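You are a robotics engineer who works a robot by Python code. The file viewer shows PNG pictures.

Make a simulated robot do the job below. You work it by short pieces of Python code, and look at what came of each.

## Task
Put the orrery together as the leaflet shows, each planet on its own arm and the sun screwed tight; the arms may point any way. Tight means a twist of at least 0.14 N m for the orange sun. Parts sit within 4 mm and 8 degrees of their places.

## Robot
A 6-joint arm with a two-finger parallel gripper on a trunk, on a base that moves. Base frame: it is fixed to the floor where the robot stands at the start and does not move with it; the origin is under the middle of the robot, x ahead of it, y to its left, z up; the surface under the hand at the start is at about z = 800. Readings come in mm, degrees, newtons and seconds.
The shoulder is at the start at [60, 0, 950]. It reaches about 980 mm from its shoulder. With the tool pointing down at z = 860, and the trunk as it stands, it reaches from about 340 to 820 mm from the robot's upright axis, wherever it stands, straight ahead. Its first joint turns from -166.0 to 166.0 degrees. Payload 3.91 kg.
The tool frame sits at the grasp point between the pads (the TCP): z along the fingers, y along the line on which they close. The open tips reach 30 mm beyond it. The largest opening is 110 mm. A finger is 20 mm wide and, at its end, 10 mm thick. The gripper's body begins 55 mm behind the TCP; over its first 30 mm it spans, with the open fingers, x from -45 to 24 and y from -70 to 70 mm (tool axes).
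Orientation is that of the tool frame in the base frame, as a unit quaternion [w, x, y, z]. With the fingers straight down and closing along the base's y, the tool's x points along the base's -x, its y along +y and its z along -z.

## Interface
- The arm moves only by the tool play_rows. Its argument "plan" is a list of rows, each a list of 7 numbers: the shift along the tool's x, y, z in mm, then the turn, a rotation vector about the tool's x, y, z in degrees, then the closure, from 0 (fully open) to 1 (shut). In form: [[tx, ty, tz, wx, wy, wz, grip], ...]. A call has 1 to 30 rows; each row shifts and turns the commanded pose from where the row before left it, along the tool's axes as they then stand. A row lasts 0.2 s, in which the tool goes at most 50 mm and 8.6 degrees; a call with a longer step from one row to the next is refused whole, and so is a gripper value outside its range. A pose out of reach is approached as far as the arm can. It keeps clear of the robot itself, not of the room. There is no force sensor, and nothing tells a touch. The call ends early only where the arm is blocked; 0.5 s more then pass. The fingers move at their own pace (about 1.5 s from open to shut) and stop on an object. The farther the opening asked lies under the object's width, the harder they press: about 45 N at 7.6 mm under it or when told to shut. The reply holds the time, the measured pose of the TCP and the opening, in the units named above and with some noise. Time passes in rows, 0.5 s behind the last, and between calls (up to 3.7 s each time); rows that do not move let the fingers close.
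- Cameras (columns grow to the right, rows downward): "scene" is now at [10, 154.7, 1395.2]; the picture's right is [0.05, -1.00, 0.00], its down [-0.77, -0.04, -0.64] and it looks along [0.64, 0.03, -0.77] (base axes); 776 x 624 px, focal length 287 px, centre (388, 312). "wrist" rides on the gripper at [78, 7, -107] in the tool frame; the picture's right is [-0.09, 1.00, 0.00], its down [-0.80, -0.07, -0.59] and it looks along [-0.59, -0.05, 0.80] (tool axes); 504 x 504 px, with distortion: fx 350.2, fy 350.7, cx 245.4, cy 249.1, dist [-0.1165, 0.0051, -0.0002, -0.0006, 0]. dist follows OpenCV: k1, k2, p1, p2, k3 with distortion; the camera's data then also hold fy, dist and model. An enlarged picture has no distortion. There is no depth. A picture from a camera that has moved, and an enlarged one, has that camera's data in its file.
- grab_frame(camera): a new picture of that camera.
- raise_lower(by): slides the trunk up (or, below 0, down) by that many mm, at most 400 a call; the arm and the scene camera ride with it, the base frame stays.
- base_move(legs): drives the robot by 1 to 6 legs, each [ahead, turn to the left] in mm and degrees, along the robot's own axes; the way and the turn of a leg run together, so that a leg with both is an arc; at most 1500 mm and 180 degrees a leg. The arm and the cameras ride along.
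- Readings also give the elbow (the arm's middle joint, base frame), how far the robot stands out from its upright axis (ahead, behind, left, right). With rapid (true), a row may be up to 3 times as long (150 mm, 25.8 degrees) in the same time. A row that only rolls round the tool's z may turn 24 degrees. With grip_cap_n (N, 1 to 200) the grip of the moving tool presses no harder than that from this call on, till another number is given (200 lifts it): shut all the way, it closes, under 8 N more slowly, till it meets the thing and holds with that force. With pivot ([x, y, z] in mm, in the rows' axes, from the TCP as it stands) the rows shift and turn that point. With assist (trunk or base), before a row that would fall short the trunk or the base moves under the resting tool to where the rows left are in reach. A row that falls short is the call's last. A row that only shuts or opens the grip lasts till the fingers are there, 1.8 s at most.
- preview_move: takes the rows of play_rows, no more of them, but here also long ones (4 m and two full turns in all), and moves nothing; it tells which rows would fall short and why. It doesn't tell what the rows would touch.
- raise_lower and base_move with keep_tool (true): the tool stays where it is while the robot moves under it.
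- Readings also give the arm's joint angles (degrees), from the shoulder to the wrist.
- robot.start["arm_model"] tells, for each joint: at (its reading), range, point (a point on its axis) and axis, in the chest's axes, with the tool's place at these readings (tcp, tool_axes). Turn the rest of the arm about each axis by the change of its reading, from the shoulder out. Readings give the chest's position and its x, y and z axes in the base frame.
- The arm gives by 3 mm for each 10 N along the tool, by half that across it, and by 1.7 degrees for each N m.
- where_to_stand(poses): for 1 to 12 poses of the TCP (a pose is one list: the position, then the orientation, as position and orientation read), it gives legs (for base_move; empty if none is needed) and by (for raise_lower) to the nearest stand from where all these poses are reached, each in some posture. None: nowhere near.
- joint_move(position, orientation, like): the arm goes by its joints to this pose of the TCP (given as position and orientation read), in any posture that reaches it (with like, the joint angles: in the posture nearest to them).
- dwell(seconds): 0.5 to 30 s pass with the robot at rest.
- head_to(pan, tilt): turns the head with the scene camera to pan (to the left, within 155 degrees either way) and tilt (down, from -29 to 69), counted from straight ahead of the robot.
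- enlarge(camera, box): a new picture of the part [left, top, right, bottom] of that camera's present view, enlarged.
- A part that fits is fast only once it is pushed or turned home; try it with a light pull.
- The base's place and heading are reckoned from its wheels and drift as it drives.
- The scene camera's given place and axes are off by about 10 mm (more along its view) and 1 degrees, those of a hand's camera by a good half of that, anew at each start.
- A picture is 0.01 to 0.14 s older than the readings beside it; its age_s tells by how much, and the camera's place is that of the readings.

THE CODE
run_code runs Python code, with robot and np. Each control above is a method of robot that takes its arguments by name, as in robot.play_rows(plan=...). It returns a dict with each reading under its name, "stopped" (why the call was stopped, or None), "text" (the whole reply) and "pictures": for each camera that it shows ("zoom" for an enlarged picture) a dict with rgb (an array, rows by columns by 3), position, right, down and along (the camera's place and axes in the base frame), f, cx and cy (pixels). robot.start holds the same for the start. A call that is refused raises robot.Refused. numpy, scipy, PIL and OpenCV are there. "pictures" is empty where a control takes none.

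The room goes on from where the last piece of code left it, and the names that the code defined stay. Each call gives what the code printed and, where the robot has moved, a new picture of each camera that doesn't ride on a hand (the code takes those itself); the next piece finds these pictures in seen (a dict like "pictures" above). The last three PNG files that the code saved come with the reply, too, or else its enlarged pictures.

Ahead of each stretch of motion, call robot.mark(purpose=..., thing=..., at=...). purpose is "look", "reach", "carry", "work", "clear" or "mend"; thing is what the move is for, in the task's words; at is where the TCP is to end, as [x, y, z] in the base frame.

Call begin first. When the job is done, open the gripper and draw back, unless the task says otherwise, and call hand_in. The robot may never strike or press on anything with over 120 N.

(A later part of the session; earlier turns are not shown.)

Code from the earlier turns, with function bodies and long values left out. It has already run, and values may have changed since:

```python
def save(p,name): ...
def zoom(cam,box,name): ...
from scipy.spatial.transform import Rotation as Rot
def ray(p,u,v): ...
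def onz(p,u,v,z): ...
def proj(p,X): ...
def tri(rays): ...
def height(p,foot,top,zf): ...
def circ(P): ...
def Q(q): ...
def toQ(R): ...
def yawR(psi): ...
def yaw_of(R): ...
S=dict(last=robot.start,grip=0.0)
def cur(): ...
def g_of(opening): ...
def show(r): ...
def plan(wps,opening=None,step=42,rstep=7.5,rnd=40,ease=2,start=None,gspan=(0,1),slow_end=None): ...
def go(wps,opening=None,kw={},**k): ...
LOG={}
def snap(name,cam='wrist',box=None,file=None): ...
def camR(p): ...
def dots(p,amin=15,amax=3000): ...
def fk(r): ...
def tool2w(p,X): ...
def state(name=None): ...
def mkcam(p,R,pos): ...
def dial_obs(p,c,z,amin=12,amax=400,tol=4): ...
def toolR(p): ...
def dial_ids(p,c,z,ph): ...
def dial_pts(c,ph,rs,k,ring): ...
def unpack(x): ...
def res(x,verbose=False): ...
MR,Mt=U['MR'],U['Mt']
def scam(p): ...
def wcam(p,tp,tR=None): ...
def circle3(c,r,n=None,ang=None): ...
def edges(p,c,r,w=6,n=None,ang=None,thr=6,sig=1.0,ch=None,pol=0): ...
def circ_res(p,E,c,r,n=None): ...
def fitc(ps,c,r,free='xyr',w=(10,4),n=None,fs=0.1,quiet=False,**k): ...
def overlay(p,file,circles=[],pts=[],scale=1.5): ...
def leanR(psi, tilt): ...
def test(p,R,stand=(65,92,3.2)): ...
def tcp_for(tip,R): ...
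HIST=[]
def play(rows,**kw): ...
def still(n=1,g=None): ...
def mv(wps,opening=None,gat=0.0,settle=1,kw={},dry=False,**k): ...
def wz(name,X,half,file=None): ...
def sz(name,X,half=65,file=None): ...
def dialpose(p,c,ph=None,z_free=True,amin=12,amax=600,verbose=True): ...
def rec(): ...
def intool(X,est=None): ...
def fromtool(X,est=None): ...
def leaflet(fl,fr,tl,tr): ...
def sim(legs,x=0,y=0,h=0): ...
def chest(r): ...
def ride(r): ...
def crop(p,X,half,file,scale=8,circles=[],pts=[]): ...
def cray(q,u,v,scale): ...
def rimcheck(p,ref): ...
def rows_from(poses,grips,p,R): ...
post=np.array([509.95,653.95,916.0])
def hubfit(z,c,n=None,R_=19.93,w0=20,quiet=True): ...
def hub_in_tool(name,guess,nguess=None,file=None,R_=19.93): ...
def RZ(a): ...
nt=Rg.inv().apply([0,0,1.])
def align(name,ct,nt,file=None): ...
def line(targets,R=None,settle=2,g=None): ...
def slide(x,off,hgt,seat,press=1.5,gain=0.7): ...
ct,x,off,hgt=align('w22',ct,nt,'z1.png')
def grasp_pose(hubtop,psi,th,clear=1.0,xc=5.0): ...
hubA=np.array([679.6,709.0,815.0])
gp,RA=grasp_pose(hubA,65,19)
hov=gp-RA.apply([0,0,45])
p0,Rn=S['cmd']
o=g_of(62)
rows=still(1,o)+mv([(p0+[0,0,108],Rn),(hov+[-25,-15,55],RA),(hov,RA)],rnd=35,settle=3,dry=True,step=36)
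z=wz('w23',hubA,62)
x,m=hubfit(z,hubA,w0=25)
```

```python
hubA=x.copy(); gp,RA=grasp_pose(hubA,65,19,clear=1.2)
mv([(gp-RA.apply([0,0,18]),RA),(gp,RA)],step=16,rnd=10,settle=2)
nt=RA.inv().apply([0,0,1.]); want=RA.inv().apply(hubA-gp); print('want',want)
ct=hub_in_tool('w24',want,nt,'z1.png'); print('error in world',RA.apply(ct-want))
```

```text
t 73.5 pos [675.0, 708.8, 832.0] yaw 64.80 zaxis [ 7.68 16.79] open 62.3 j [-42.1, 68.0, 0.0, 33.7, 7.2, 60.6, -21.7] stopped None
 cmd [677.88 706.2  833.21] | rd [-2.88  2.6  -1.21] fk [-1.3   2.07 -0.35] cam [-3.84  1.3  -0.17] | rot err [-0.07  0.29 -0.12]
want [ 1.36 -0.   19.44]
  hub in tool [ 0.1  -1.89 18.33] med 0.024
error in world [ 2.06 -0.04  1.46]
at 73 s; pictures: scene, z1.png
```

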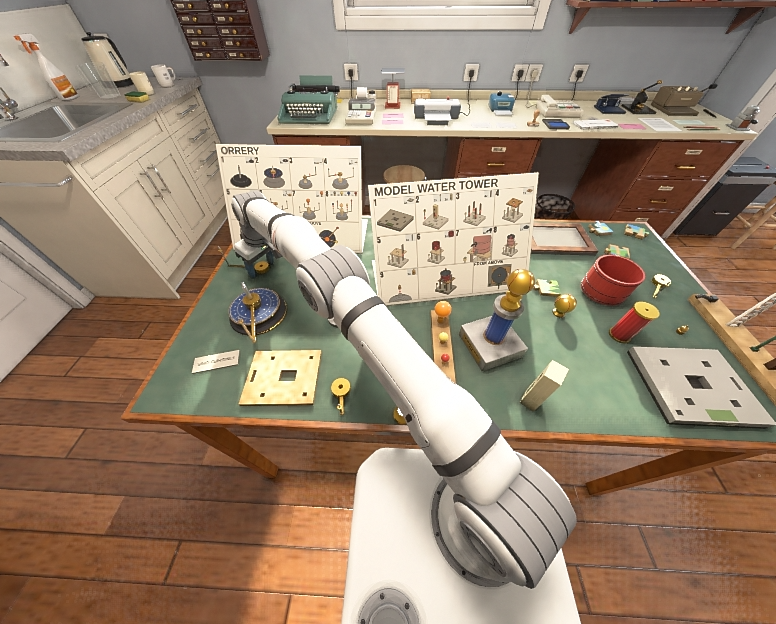

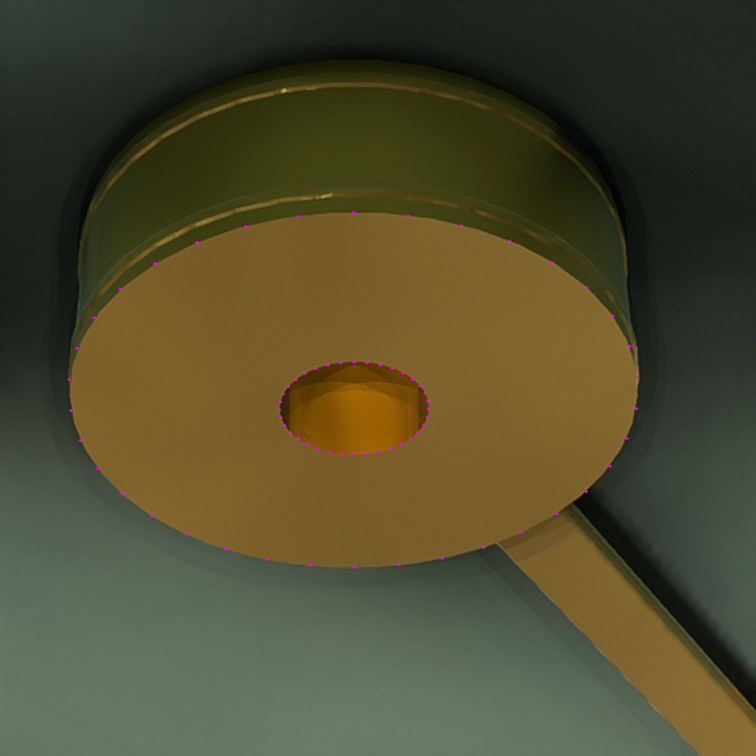

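```python
p0=S['cmd'][0]
play(line([p0+[1.7,0,0.6]],settle=0)+still(1,1.0)+still(2,1.0))
Rg=HIST[-1]['tR']; nt=Rg.inv().apply([0,0,1.])
ct=hub_in_tool('w25',[1,0,19],nt,'z1.png')
robot.mark(purpose='carry',thing='second-longest arm',at=[510,654,895])
p0=S['cmd'][0]; d=-RA.apply([0,0,1.])
play(line([p0+d*k for k in (2,6,13,22,30,35)],settle=0))
ct=hub_in_tool('w26',ct,nt,'z2.png')
```

```text
t 74.9 pos [676.5, 710.1, 834.3] yaw 64.79 zaxis [ 7.59 16.74] open 38.5 j [-42.1, 69.0, 0.0, 31.5, 7.1, 61.9, -21.6] stopped None
 cmd [679.56 706.25 833.79] | rd [-3.06  3.85  0.51] fk [-1.35  3.63 -0.03] cam [-2.56  3.39  0.2 ] | rot err [-0.11  0.26 -0.02]
  hub in tool [ 2.16  0.06 19.24] med 0.012
t 76.5 pos [674.7, 697.8, 866.4] yaw 64.79 zaxis [ 7.59 16.74] open 38.5 j [-41.7, 64.0, 0.0, 36.6, 7.2, 61.9, -22.0] stopped None
 cmd [674.73 695.93 866.88] | rd [-0.03  1.87 -0.48] fk [-0.52  2.25 -0.63] cam [-0.88  1.53  0.96] | rot err [-0.15  0.26 -0.16]
  hub in tool [ 2.09  0.06 19.36] med 0.009
at 76 s; pictures: scene, z1.png, z2.png
```

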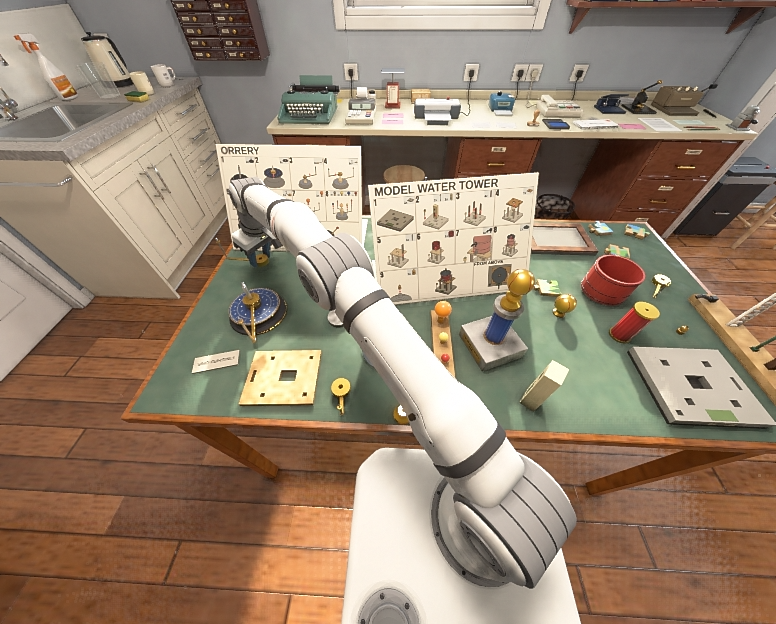

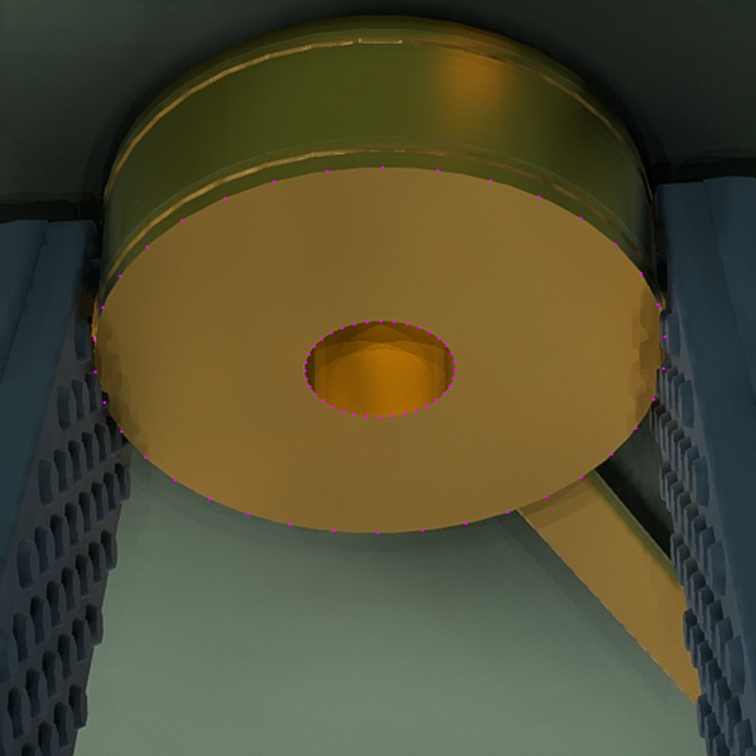

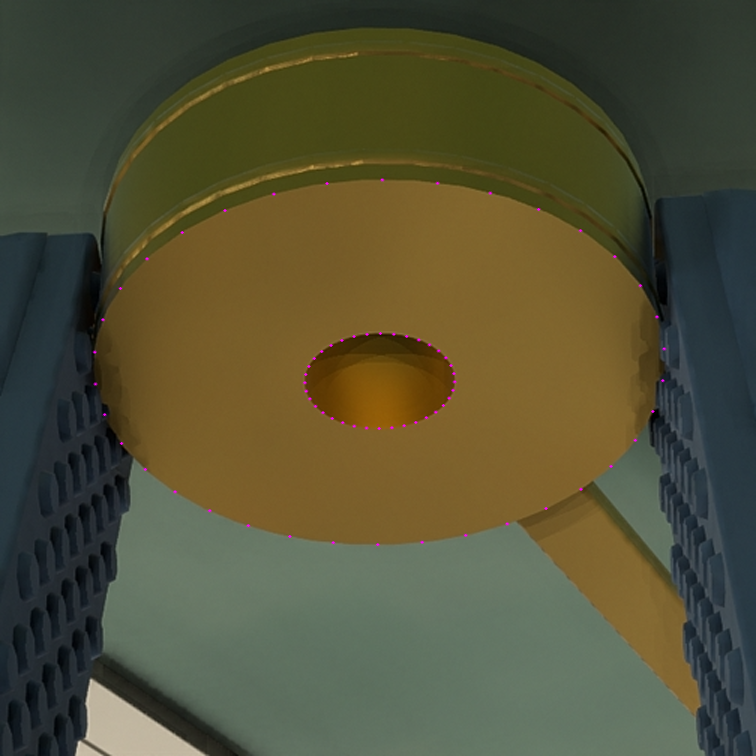

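```python
S['cmd']=(S['cmd'][0],Rot.from_rotvec(np.radians([0,0.15,-0.1]))*S['cmd'][1])
R=RZ(69)*Rg; tp=post+[0.6,-0.8,14+8]-R.apply(ct); print(tp)
rows=mv([((640,668,972),RZ(8)*Rg),(tp+[15,0,26],RZ(62)*Rg),(tp,R)],rnd=50,settle=3,step=36,ease=2,dry=True)
t=robot.preview_move(plan=rows)['text']; print(len(rows),t)
if t.startswith('every'):
    play(rows)
    ct,x,off,hgt=align('w27',ct,nt)
    save(LOG['w27_dial'],'z1.png'); s=sz('s27',[480,640,900],62,'z2.png')
```

```text
[513.59 650.17 957.  ]
17 every row is in reach
t 79.9 pos [511.9, 653.2, 955.6] yaw 133.92 zaxis [-12.82  13.19] open 38.5 j [-45.1, 42.3, 0.0, 64.4, 19.6, 72.9, -91.2] stopped None
 cmd [513.56 650.18 957.02] | rd [-1.66  3.02 -1.42] fk [-1.12  2.35 -1.15] cam [-2.35  1.54  0.43] | rot err [-0.06 -0.14  0.02]
  hub in tool [ 2.08  0.06 19.43] med 0.011
  dial [511.25 654.4  835.16] tilt [-0.01  0.05] ph 11.49 n 18 med 0.04
  hub bottom above dial face 88.79 (tip is at 81.6), off axis [-0.8  -1.24  0.  ] tilt [-0.08  0.02]
at 80 s; pictures: scene, z1.png, z2.png
```

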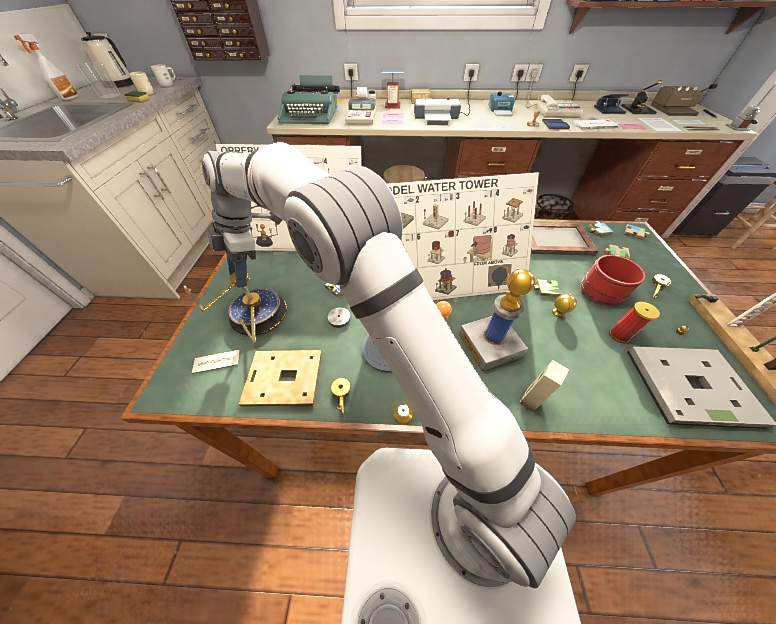

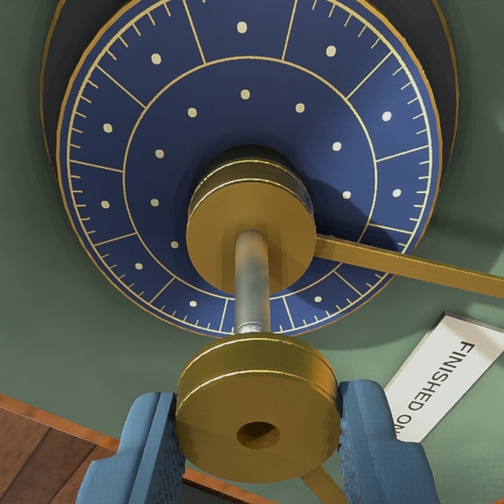

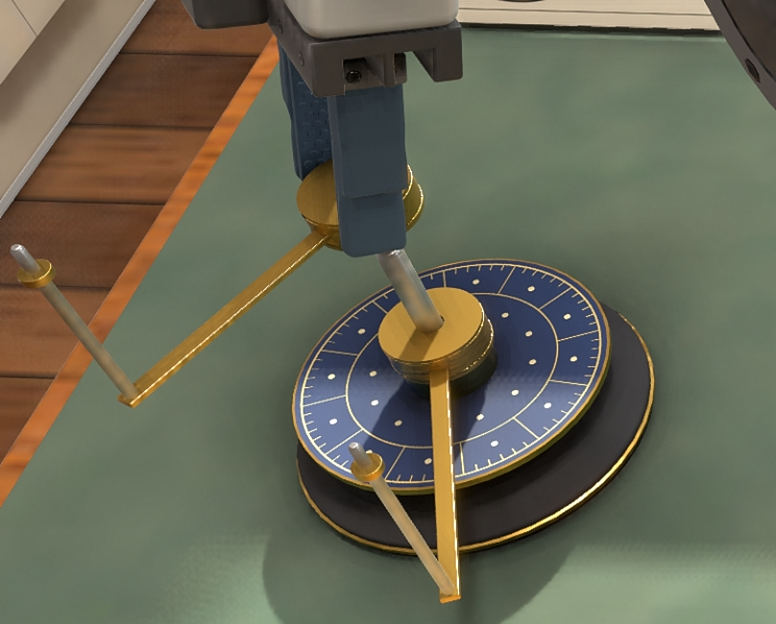

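```python
def onto_tip(off,hgt,gain=0.8,to=72):
    p0=S['cmd'][0]; c=-gain*off*[1,1,0]; D=hgt-to
    play(line([p0+0.7*c-[0,0,2],p0+c-[0,0,0.36*D],p0+c-[0,0,0.66*D],p0+c-[0,0,0.88*D],p0+c-[0,0,D]],settle=1))
onto_tip(off,hgt)
ct,x,off,hgt=align('w28',ct,nt)
if np.linalg.norm(off)<1.3:
    slide(x,off,hgt,26.6)
    ct,x,off,hgt=align('w29',ct,nt,'z1.png'); s=sz('s29',[480,640,880],62,'z2.png')
```

```text
t 81.2 pos [514.0, 654.7, 939.5] yaw 133.92 zaxis [-12.82  13.19] open 38.5 j [-45.1, 43.2, 0.0, 65.4, 19.8, 71.0, -91.8] stopped None
 cmd [514.17 651.2  940.23] | rd [-0.17  3.5  -0.73] fk [-0.31  2.83 -1.16] cam [-1.55  2.99  0.18] | rot err [ 0.05  0.03 -0.01]
  hub in tool [ 2.09  0.06 19.42] med 0.013
  dial [511.57 653.31 834.75] tilt [0.   0.05] ph 11.53 n 19 med 0.06
  hub bottom above dial face 72.41 (tip is at 81.6), off axis [-0.5   0.87  0.  ] tilt [-0.09  0.03]
t 83.5 pos [513.3, 652.9, 891.9] yaw 133.92 zaxis [-12.92  13.23] open 38.5 j [-45.0, 45.4, 0.0, 68.7, 20.6, 65.9, -93.9] stopped None
 cmd [514.44 650.58 892.92] | rd [-1.14  2.32 -1.02] fk [0.2  2.87 0.38] cam [-1.85  2.68  0.79] | rot err [0.11 0.03 0.  ]
  hub in tool [ 2.05  0.06 19.47] med 0.021
  dial [511.36 653.35 833.49] tilt [-0.05 -0.  ] ph 11.55 n 18 med 0.06
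  hub bottom above dial face 26.33 (tip is at 81.6), off axis [ 0.03  0.22 -0.  ] tilt [-0.03 -0.02]
at 84 s; pictures: scene, z1.png, z2.png
```

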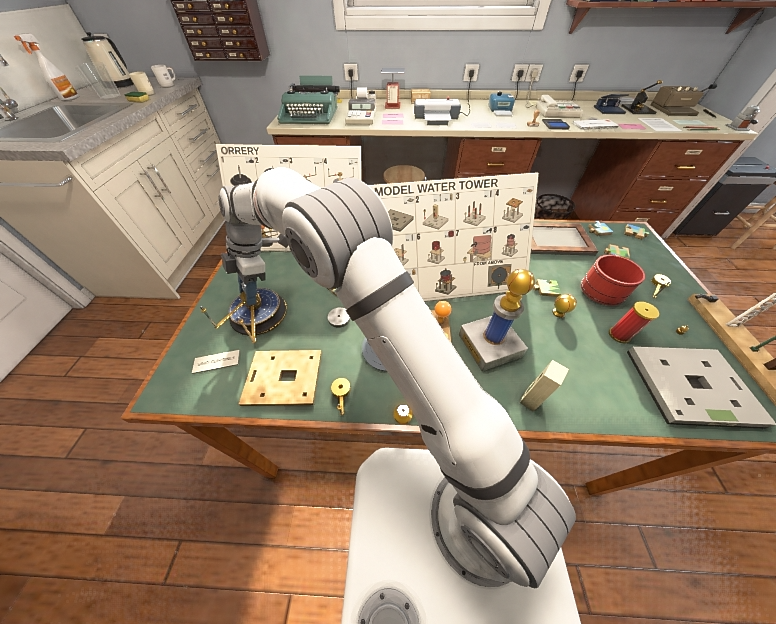

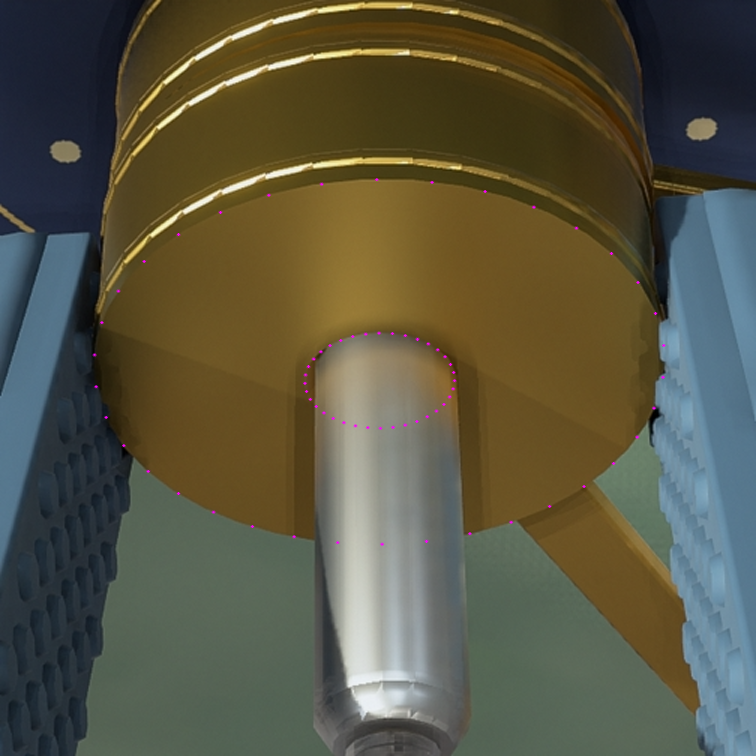

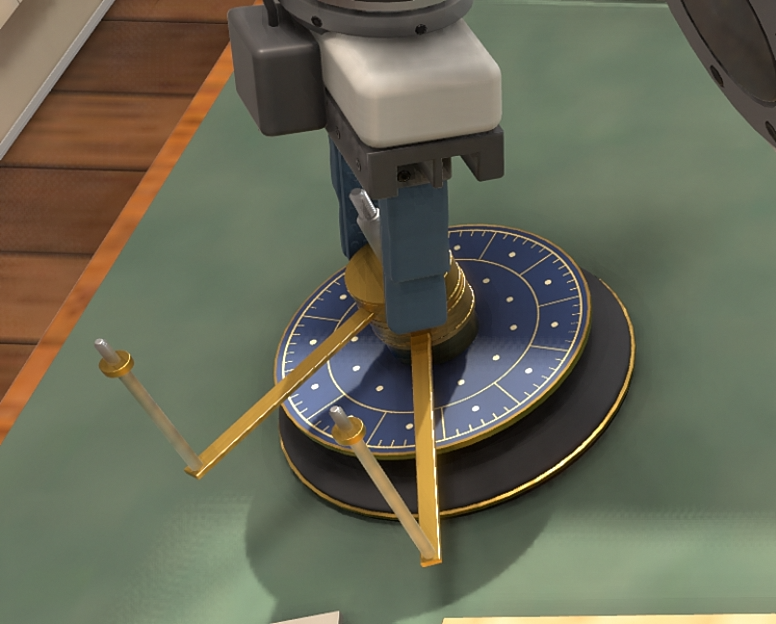

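```python
sc=sz('s30_C',[680,-400,850],95,'z1.png')
sc2=sz('s30_C2',[720,-440,830],52,'z2.png')
sc3=sz('s30_R',[480,-560,900],110,'z3.png')
```

```text
at 84 s; pictures: z1.png, z2.png, z3.png
```

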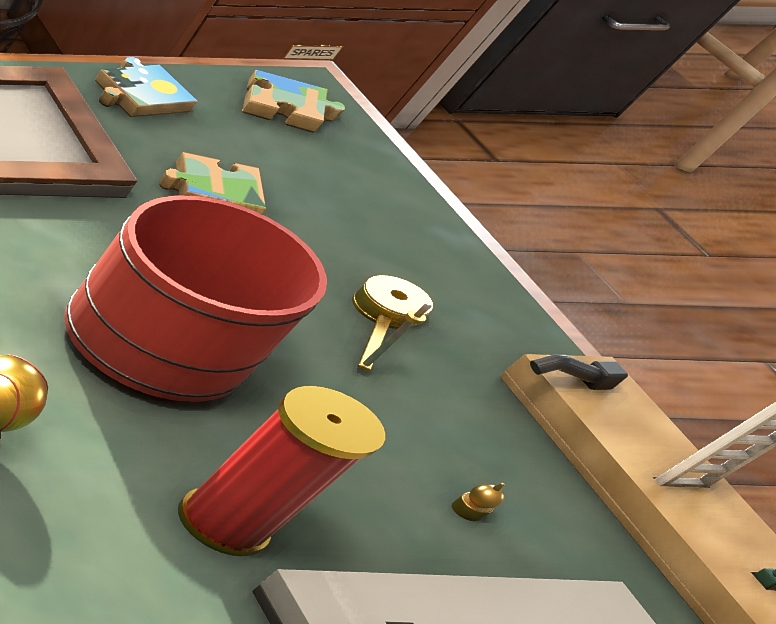

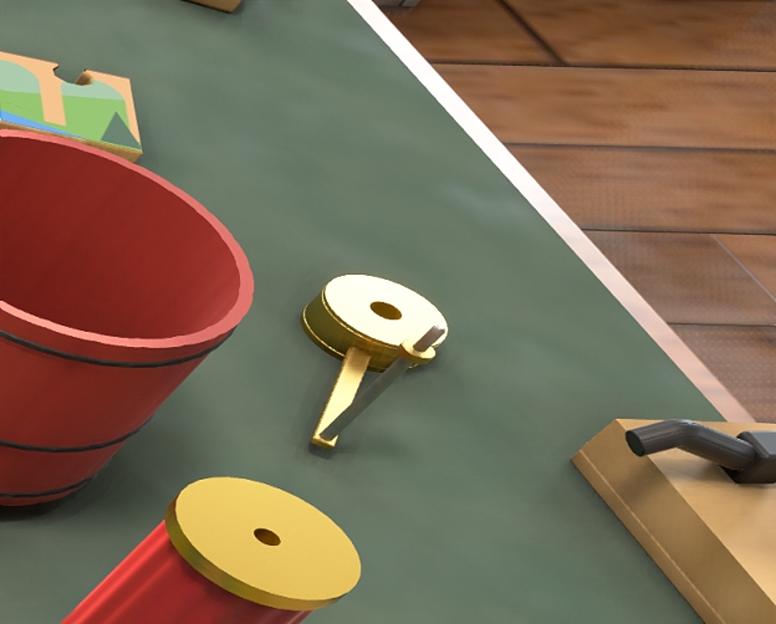

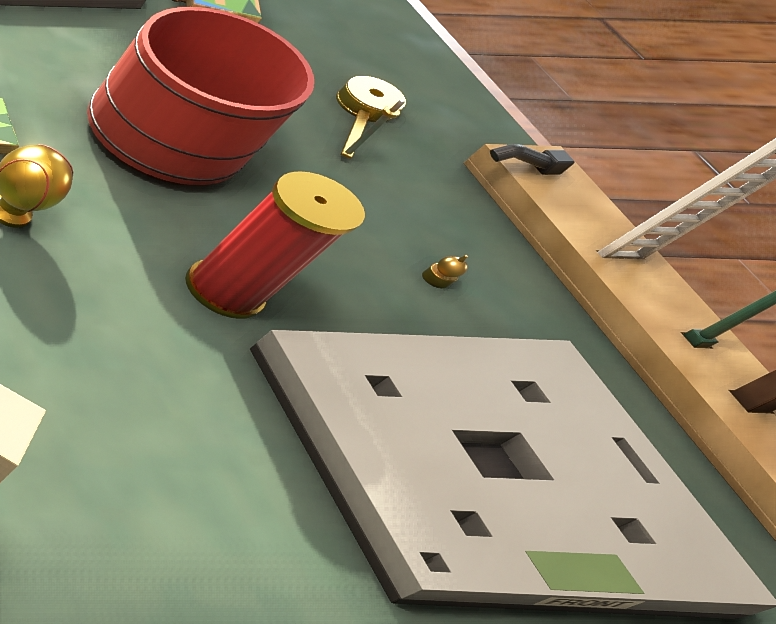

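```python
cb,rb,_=circ([onz(sc,*q,801) for q in [(66,322),(90,362),(140,393),(190,402),(232,392)]]); print('tank foot',cb,rb)
for z in (870,880,890,900,910): print(z,circ([onz(sc,*q,z) for q in [(126,232),(180,196),(270,220),(326,278),(270,314),(170,284)]])[:2])
cc,rc,_=circ([onz(sc,*q,801) for q in [(179,508),(200,541),(240,555),(268,544)]]); print('col',cc,rc,tri([ray(sc,334,418),(np.r_[cc,0],np.array([0,0,1.]))]))
print('rack',onz(sc,502,377,801),onz(sc,600,366,830),onz(sc,536,366,850),'ladder foot',onz(sc,680,483,816))
hC=fitc([sc2],[739,-456.5,815],19.93,'xy',w=(12,5,3)); F,T,_=height(sc2,(325,436),(437,331),809.5); print(F,T,np.degrees(np.arctan2(*(F-hC[:3])[1::-1])),np.linalg.norm((F-hC[:3])[:2]))
# camera housing in tool axes, from an earlier scene picture
p=LOG['s3']; est=LOG['w3']['est']
def box(c,h,Rb=Rot.identity()): return np.array([np.array(c)+Rb.apply([a*h[0],b*h[1],d*h[2]]) for a in (-1,1) for b in (-1,1) for d in (-1,1)])
for back in (10,15,20):
    c=Mt-back*MR.apply([0,0,1.]); print(back,c,proj(p,fromtool(box(c,(16,16,15),MR),est)).round().tolist())
```

```text
tank foot [ 689.96 -282.53] 55.29414793725492
870 (array([ 706.58, -294.79]), np.float64(57.55857817058635))
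880 (array([ 694.35, -284.26]), np.float64(56.458126473829964))
890 (array([ 682.12, -273.72]), np.float64(55.35767477707256))
900 (array([ 669.88, -263.18]), np.float64(54.257223080307256))
910 (array([ 657.65, -252.64]), np.float64(53.15677138355368))
col [ 536.07 -269.98] 24.371465474553258 (array([ 536.26, -269.81,  899.84]), [0.2582549522878757, 0.2582549522880105])
rack [ 680.13 -503.51  801.  ] [ 666.68 -534.    830.  ] [ 641.31 -466.58  850.  ] ladder foot [ 583.5  -543.85  816.  ]
  fit [ 740.54 -456.68  815.     19.93] n 81 med 0.072 inl 0.93
[ 674.99 -409.03  809.5 ] [ 674.86 -409.15  863.64] 143.98185058517592 81.03678801916482
10 [  86.47    8.56 -114.81] [[692.0, 332.0], [633.0, 334.0], [677.0, 233.0], [620.0, 240.0], [597.0, 344.0], [543.0, 345.0], [582.0, 245.0], [530.0, 251.0]]
15 [  89.43    8.84 -118.83] [[702.0, 332.0], [643.0, 333.0], [687.0, 232.0], [629.0, 239.0], [606.0, 344.0], [552.0, 345.0], [592.0, 244.0], [538.0, 250.0]]
20 [  92.38    9.11 -122.86] [[712.0, 332.0], [652.0, 333.0], [697.0, 231.0], [638.0, 238.0], [616.0, 344.0], [561.0, 345.0], [601.0, 243.0], [547.0, 249.0]]
at 84 s; pictures: none, as the robot has not moved
```

```python
hubC=np.array([741.5,-459.5,815.0]); psiC,thC=-24,23
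gp,RC=grasp_pose(hubC,psiC,thC); hov=gp-RC.apply([0,0,45]); print(gp,hov)
p0,Rn=S['cmd']; S['grip']=o
rows1=still(1,o)+mv([(p0+[0,0,75],Rn)],settle=0,dry=True,step=36,ease=1)
wps=[((485,480,1050),leanR(100,15)),((450,110,1110),leanR(35,12)),((510,-225,1085),leanR(-15,18)),(hov+[-40,25,75],RC),(hov,RC)]
rows2=plan(wps,None,start=(p0+[0,0,75],Rn),rnd=80,step=46)
print(len(rows2))
pv=rows_from([(p0+[0,0,75],Rn)]+[(np.array(a,float),b) for a,b in wps]+[(gp,RC)],[o]*7,p0,Rn)
t=robot.preview_move(plan=pv)['text']; print(t)
if t.startswith('every'):
    robot.mark(purpose='clear',thing='second-longest arm',at=[float(v) for v in p0+[0,0,75]])
    play(rows1)
    robot.mark(purpose='reach',thing='third arm',at=[float(v) for v in gp])
    mv(wps,rnd=80,step=48,rstep=8.2,settle=2)
    snap('w31f',file='z2.png'); s=sz('s31',[680,-420,880],80,'z3.png')
    z=wz('w31',hubC,62); x,m=hubfit(z,hubC,w0=30); print(x,m); overlay(z,'z1.png',[np.r_[x,19.93],np.r_[x,5.26]])
```

```text
[ 735.   -456.6   833.52] [ 718.93 -449.45  874.95]
31
would fall short: row 4, 5 (row 4: the arm would meet the robot's body; short by 317.0 mm and 47.0 degrees; another posture of the arm reaches the last pose; with assist the robot looks for a place from which the rows are in reach)
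at 84 s; pictures: scene
```

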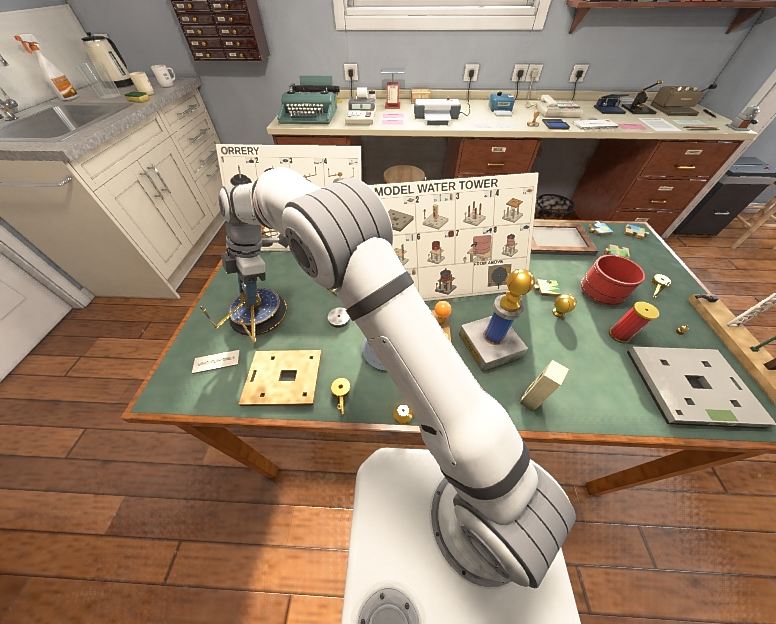

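```python
wps=[((520,470,1050),leanR(100,15)),((540,110,1115),leanR(35,12)),((560,-230,1085),leanR(-15,18)),(hov+[-40,25,75],RC),(hov,RC)]
def check(wps,start=None,extra=[],**k):
    start=start or S['cmd']; rows=plan(wps,None,start=start,**k)
    p,R=start; poses=[start]
    for row in rows: p=p+R.apply(row[:3]); R=R*Rot.from_rotvec(np.radians(row[3:6])); poses.append((p,R))
    stp=max(1,int(np.ceil(len(poses)/26))); sel=poses[::stp]+[poses[-1]]+extra
    t=robot.preview_move(plan=rows_from(sel,[S['grip']]*len(sel),*S['cmd']))['text']; print(len(rows),t); return t.startswith('every')
if check(wps,(p0+[0,0,75],Rn),[(gp,RC)],rnd=80,step=48,rstep=8.2):
    robot.mark(purpose='clear',thing='second-longest arm',at=[float(v) for v in p0+[0,0,75]])
    play(rows1)
    robot.mark(purpose='reach',thing='third arm',at=[float(v) for v in gp])
    mv(wps,rnd=80,step=48,rstep=8.2,settle=1)
    snap('w31f',file='z2.png'); s=sz('s31',[680,-420,880],80,'z3.png')
    z=wz('w31',hubC,62); x,m=hubfit(z,hubC,w0=30); print(x,m); overlay(z,'z1.png',[np.r_[x,19.93],np.r_[x,5.26]])
```

```text
29 every row is in reach
t 85.4 pos [513.0, 652.2, 969.0] yaw 133.92 zaxis [-12.92  13.23] open 61.9 j [-45.0, 42.2, 0.0, 62.7, 19.5, 74.6, -90.6] stopped None
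 cmd [514.45 650.6  967.9 ] | rd [-1.45  1.6   1.1 ] fk [-0.3   2.47  0.24] cam [-1.97  1.85  1.73] | rot err [0.14 0.01 0.04]
t 91.7 pos [717.7, -444.8, 873.5] yaw -23.98 zaxis [20.44 -8.69] open 61.9 j [48.3, 62.4, 0.0, 39.5, 9.7, 57.1, -24.7] stopped None
 cmd [ 718.94 -449.42  874.89] | rd [-1.24  4.62 -1.39] fk [-0.17  3.6  -1.49] cam [-0.73  2.16 -0.55] | rot err [0.26 0.13 0.15]
[ 741.72 -461.27  816.65] 0.02667381802323021
at 92 s; pictures: scene, z2.png, z3.png, z1.png
```

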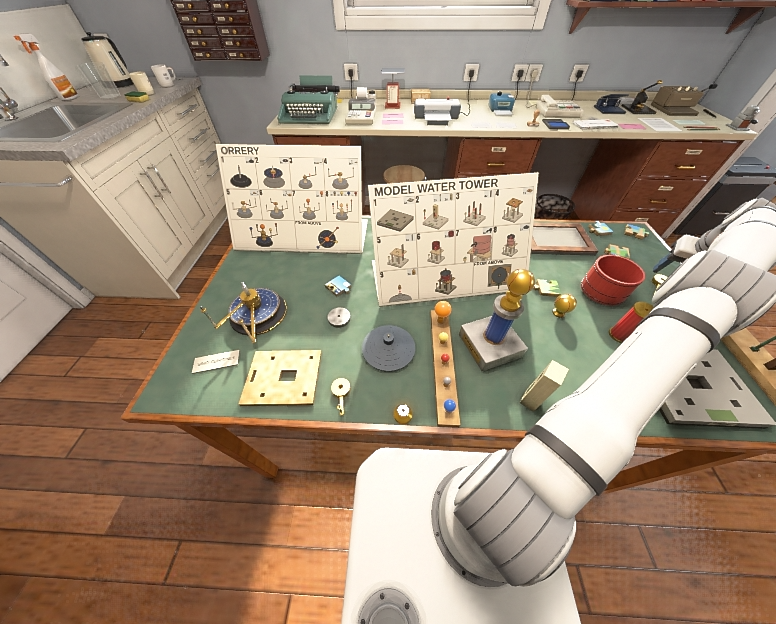

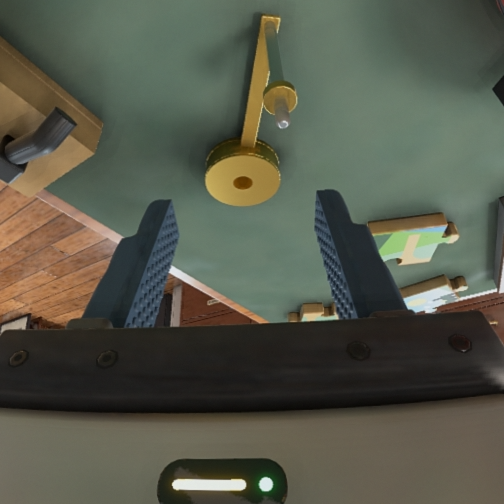

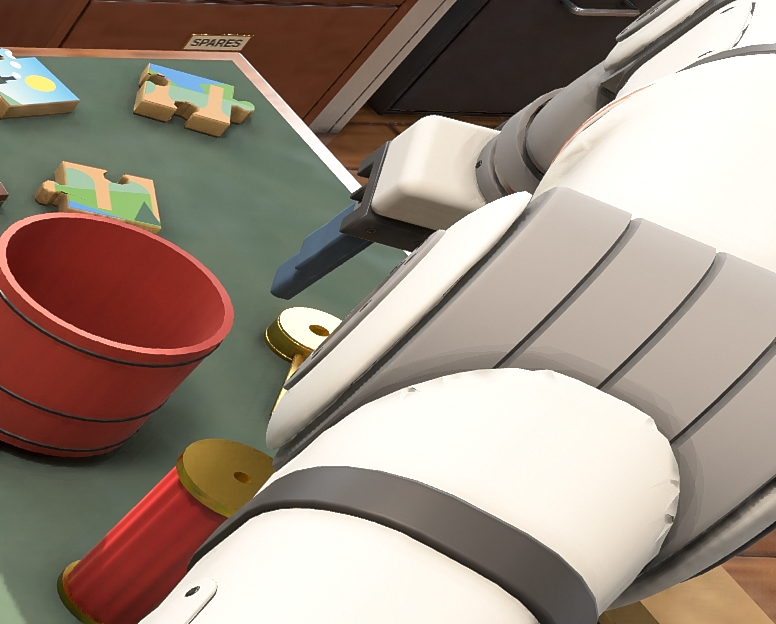

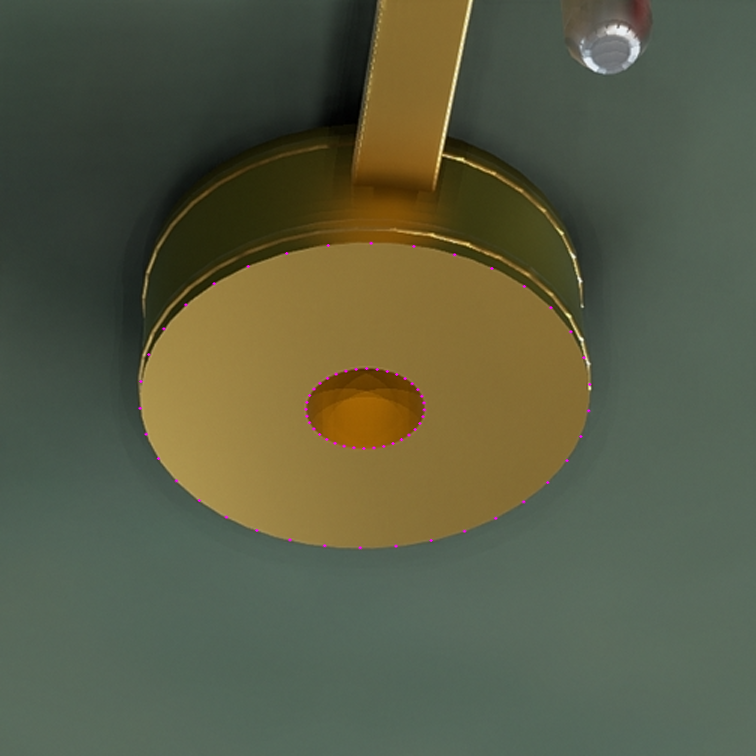

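```python
hubC=x.copy(); gp,RC=grasp_pose(hubC,psiC,thC,clear=1.0)
mv([(gp-RC.apply([0,0,18]),RC),(gp,RC)],step=16,rnd=10,settle=1)
nt=RC.inv().apply([0,0,1.]); want=RC.inv().apply(hubC-gp); print('want',want)
ct=hub_in_tool('w32',want,nt,'z1.png'); err=RC.apply(ct-want); print('error in world',err); snap('w32f',file='z2.png');
```

```text
t 92.9 pos [735.4, -454.9, 834.0] yaw -23.83 zaxis [20.42 -8.78] open 61.9 j [47.8, 70.3, 0.0, 29.6, 9.3, 59.0, -23.8] stopped None
 cmd [ 735.25 -458.42  835.19] | rd [ 0.15  3.52 -1.19] fk [ 1.56  4.25 -1.7 ] cam [-0.27  3.36 -1.83] | rot err [0.34 0.19 0.1 ]
want [ 0.68 -0.   19.83]
  hub in tool [ 1.43  0.02 19.37] med 0.032
error in world [-0.78  0.37  0.13]
at 93 s; pictures: scene, z1.png, z2.png
```

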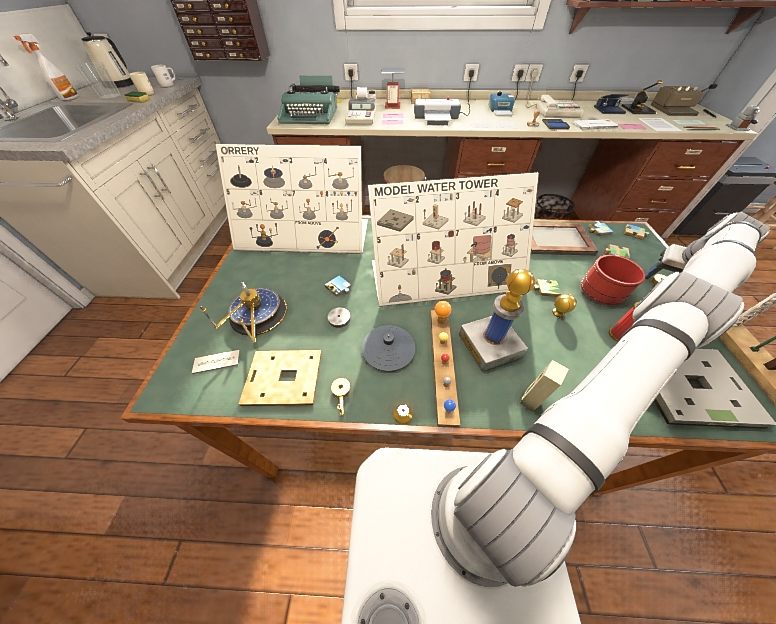

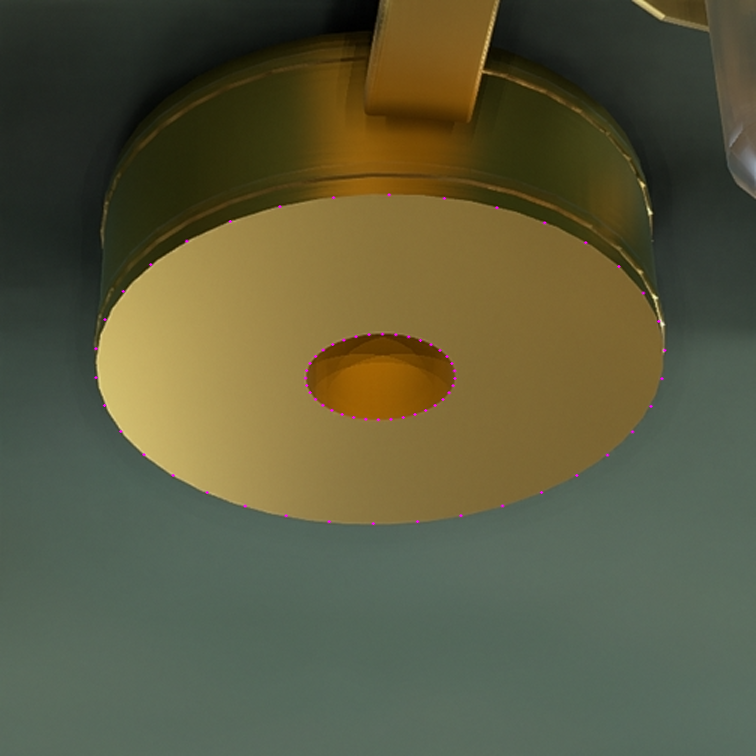

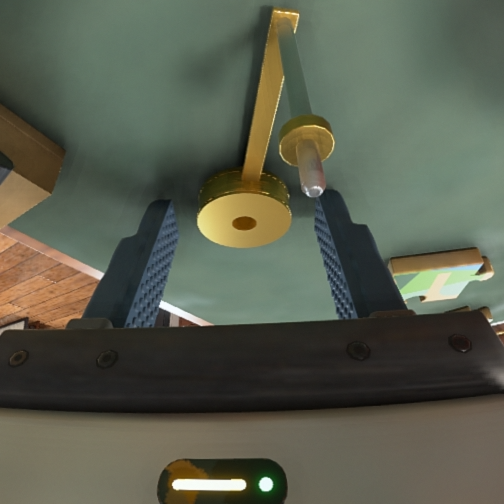

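```python
play(still(1,1.0)+still(2,1.0))
Rg=HIST[-1]['tR']; nt=Rg.inv().apply([0,0,1.])
ct=hub_in_tool('w33',ct,nt)
robot.mark(purpose='carry',thing='third arm',at=[510,654,909])
p0=S['cmd'][0]; d=-RC.apply([0,0,1.])
play(line([p0+d*k for k in (2,6,14,26,40,52,58)],settle=0))
c2=hub_in_tool('w34',ct,nt,'z2.png')
if np.linalg.norm(c2-ct)<0.6 and S['last']['opening']>35:
    ct=c2; R=RZ(151)*Rg; tp=post+[1.2,-0.4,14+8]-R.apply(ct)
    wps=[((665,-410,1010),RZ(2)*Rg),((600,-215,1105),RZ(20)*Rg),((590,110,1120),RZ(70)*Rg),((540,470,1050),RZ(125)*Rg),(tp+[0,-5,28],R),(tp,R)]
    if check(wps,rnd=80,step=42,ease=3):
        mv(wps,rnd=80,step=42,ease=3,settle=2)
        ct,x,off,hgt=align('w35',ct,nt)
        save(LOG['w35_dial'],'z1.png'); s=sz('s35',[480,640,900],62,'z3.png')
```

```text
t 94.3 pos [735.7, -454.8, 834.3] yaw -23.79 zaxis [20.37 -9.  ] open 38.6 j [47.8, 70.4, 0.0, 29.5, 9.0, 58.9, -23.7] stopped None
 cmd [ 735.25 -458.42  835.19] | rd [ 0.45  3.62 -0.89] fk [ 1.16  3.24 -2.4 ] cam [ 0.79  1.22 -0.83] | rot err [0.03 0.24 0.11]
  hub in tool [ 1.3   0.04 19.67] med 0.011
t 96.3 pos [713.8, -445.8, 885.7] yaw -23.79 zaxis [20.37 -9.  ] open 38.6 j [48.5, 60.8, 0.0, 40.5, 9.5, 57.6, -24.8] stopped None
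 cmd [ 714.57 -449.24  888.59] | rd [-0.77  3.44 -2.89] fk [-0.47  3.55 -1.28] cam [-1.31  2.15 -0.43] | rot err [0.05 0.34 0.16]
  hub in tool [ 1.26  0.04 19.74] med 0.010
34 every row is in reach
t 104.6 pos [514.7, 649.4, 956.0] yaw 126.94 zaxis [-13.32  17.82] open 38.6 j [-43.7, 40.5, 0.0, 68.5, 24.3, 68.5, -88.3] stopped None
 cmd [515.08 648.34 956.72] | rd [-0.38  1.06 -0.72] fk [-0.19  1.55 -0.9 ] cam [-1.61 -0.64 -0.22] | rot err [ 0.06  0.14 -0.19]
  hub in tool [ 1.28  0.04 19.71] med 0.010
  dial [510.75 654.7  835.16] tilt [-0.1  -0.07] ph 11.80 n 14 med 0.06
  hub bottom above dial face 88.88 (tip is at 81.6), off axis [ 0.54 -1.39  0.  ] tilt [ 0.03 -0.11]
at 105 s; pictures: scene, z2.png, z1.png, z3.png
```

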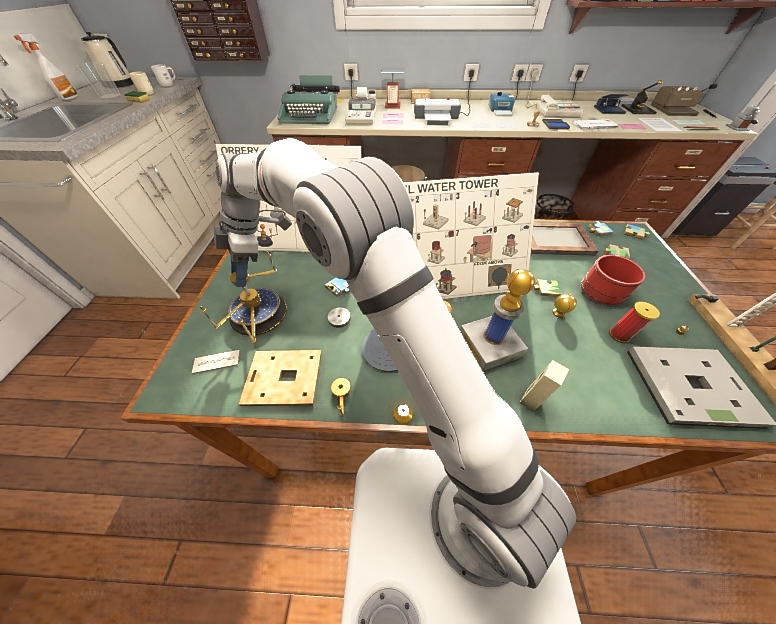

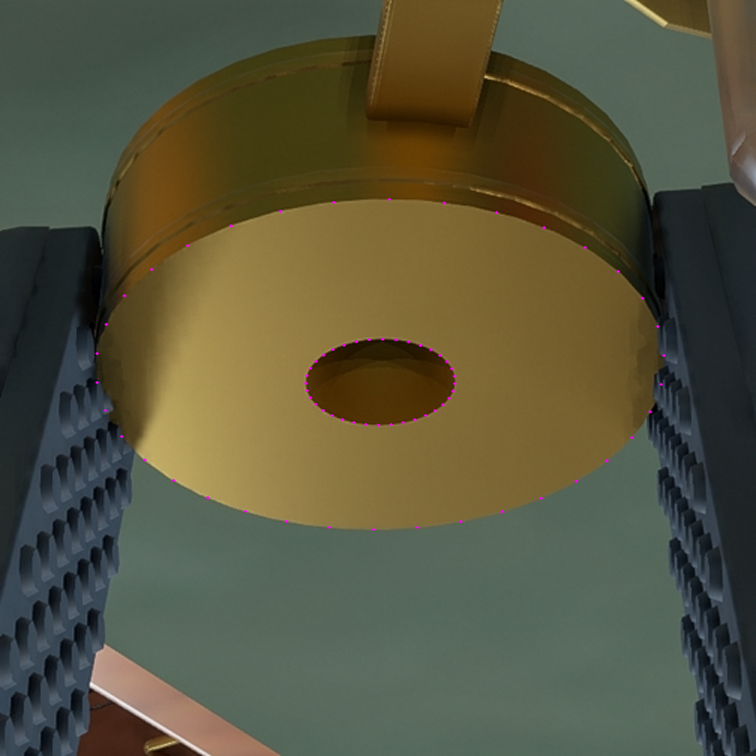

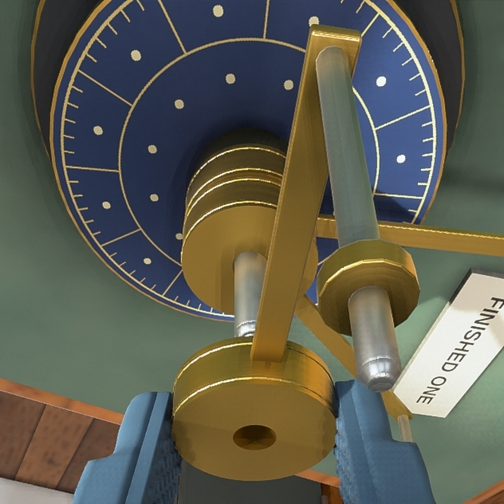

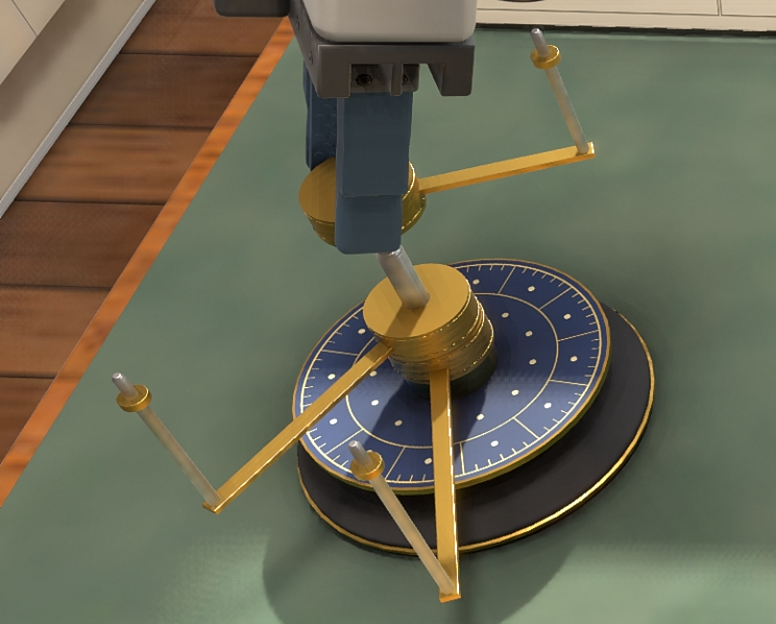

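```python
onto_tip(off,hgt,gain=0.55)
ct,x,off,hgt=align('w36',ct,nt)
if np.linalg.norm(off)<1.3:
    slide(x,off,hgt,40.4)
    ct,x,off,hgt=align('w37',ct,nt,'z1.png'); s=sz('s37',[480,640,880],62,'z2.png')
sD=sz('s37_D',[310,385,820],52,'z3.png'); vD=fitc([sD],[322,389.7,815.3],19.93,'xy',w=(10,5,3))
```

```text
t 106.3 pos [513.7, 651.6, 938.8] yaw 126.94 zaxis [-13.32  17.82] open 38.6 j [-43.8, 41.2, 0.0, 69.9, 24.6, 66.4, -89.0] stopped None
 cmd [514.78 649.11 939.81] | rd [-1.08  2.49 -1.01] fk [-0.16  1.88 -0.93] cam [-2.8   1.17  0.15] | rot err [ 0.09  0.06 -0.33]
  hub in tool [ 1.26  0.03 19.75] med 0.013
  dial [511.98 654.29 835.18] tilt [-0.05 -0.05] ph 11.82 n 13 med 0.06
  hub bottom above dial face 71.92 (tip is at 81.6), off axis [-1.03 -0.09 -0.  ] tilt [ 0.01 -0.06]
t 108.3 pos [513.6, 651.1, 906.5] yaw 126.95 zaxis [-13.22  17.78] open 38.6 j [-43.8, 43.0, 0.0, 71.8, 25.3, 63.2, -90.8] stopped None
 cmd [515.53 649.2  906.8 ] | rd [-1.93  1.9  -0.3 ] fk [-0.5   2.25  0.13] cam [-2.06  0.21  0.74] | rot err [-0.01  0.02 -0.29]
  hub in tool [ 1.21  0.04 19.83] med 0.022
  dial [511.51 654.16 833.73] tilt [-0.03  0.03] ph 11.84 n 14 med 0.05
  hub bottom above dial face 40.32 (tip is at 81.6), off axis [ 0.06  0.23 -0.  ] tilt [-0.06 -0.04]
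  fit [322.25 389.74 815.3   19.93] n 90 med 0.023 inl 0.98
at 108 s; pictures: scene, z1.png, z2.png, z3.png
```

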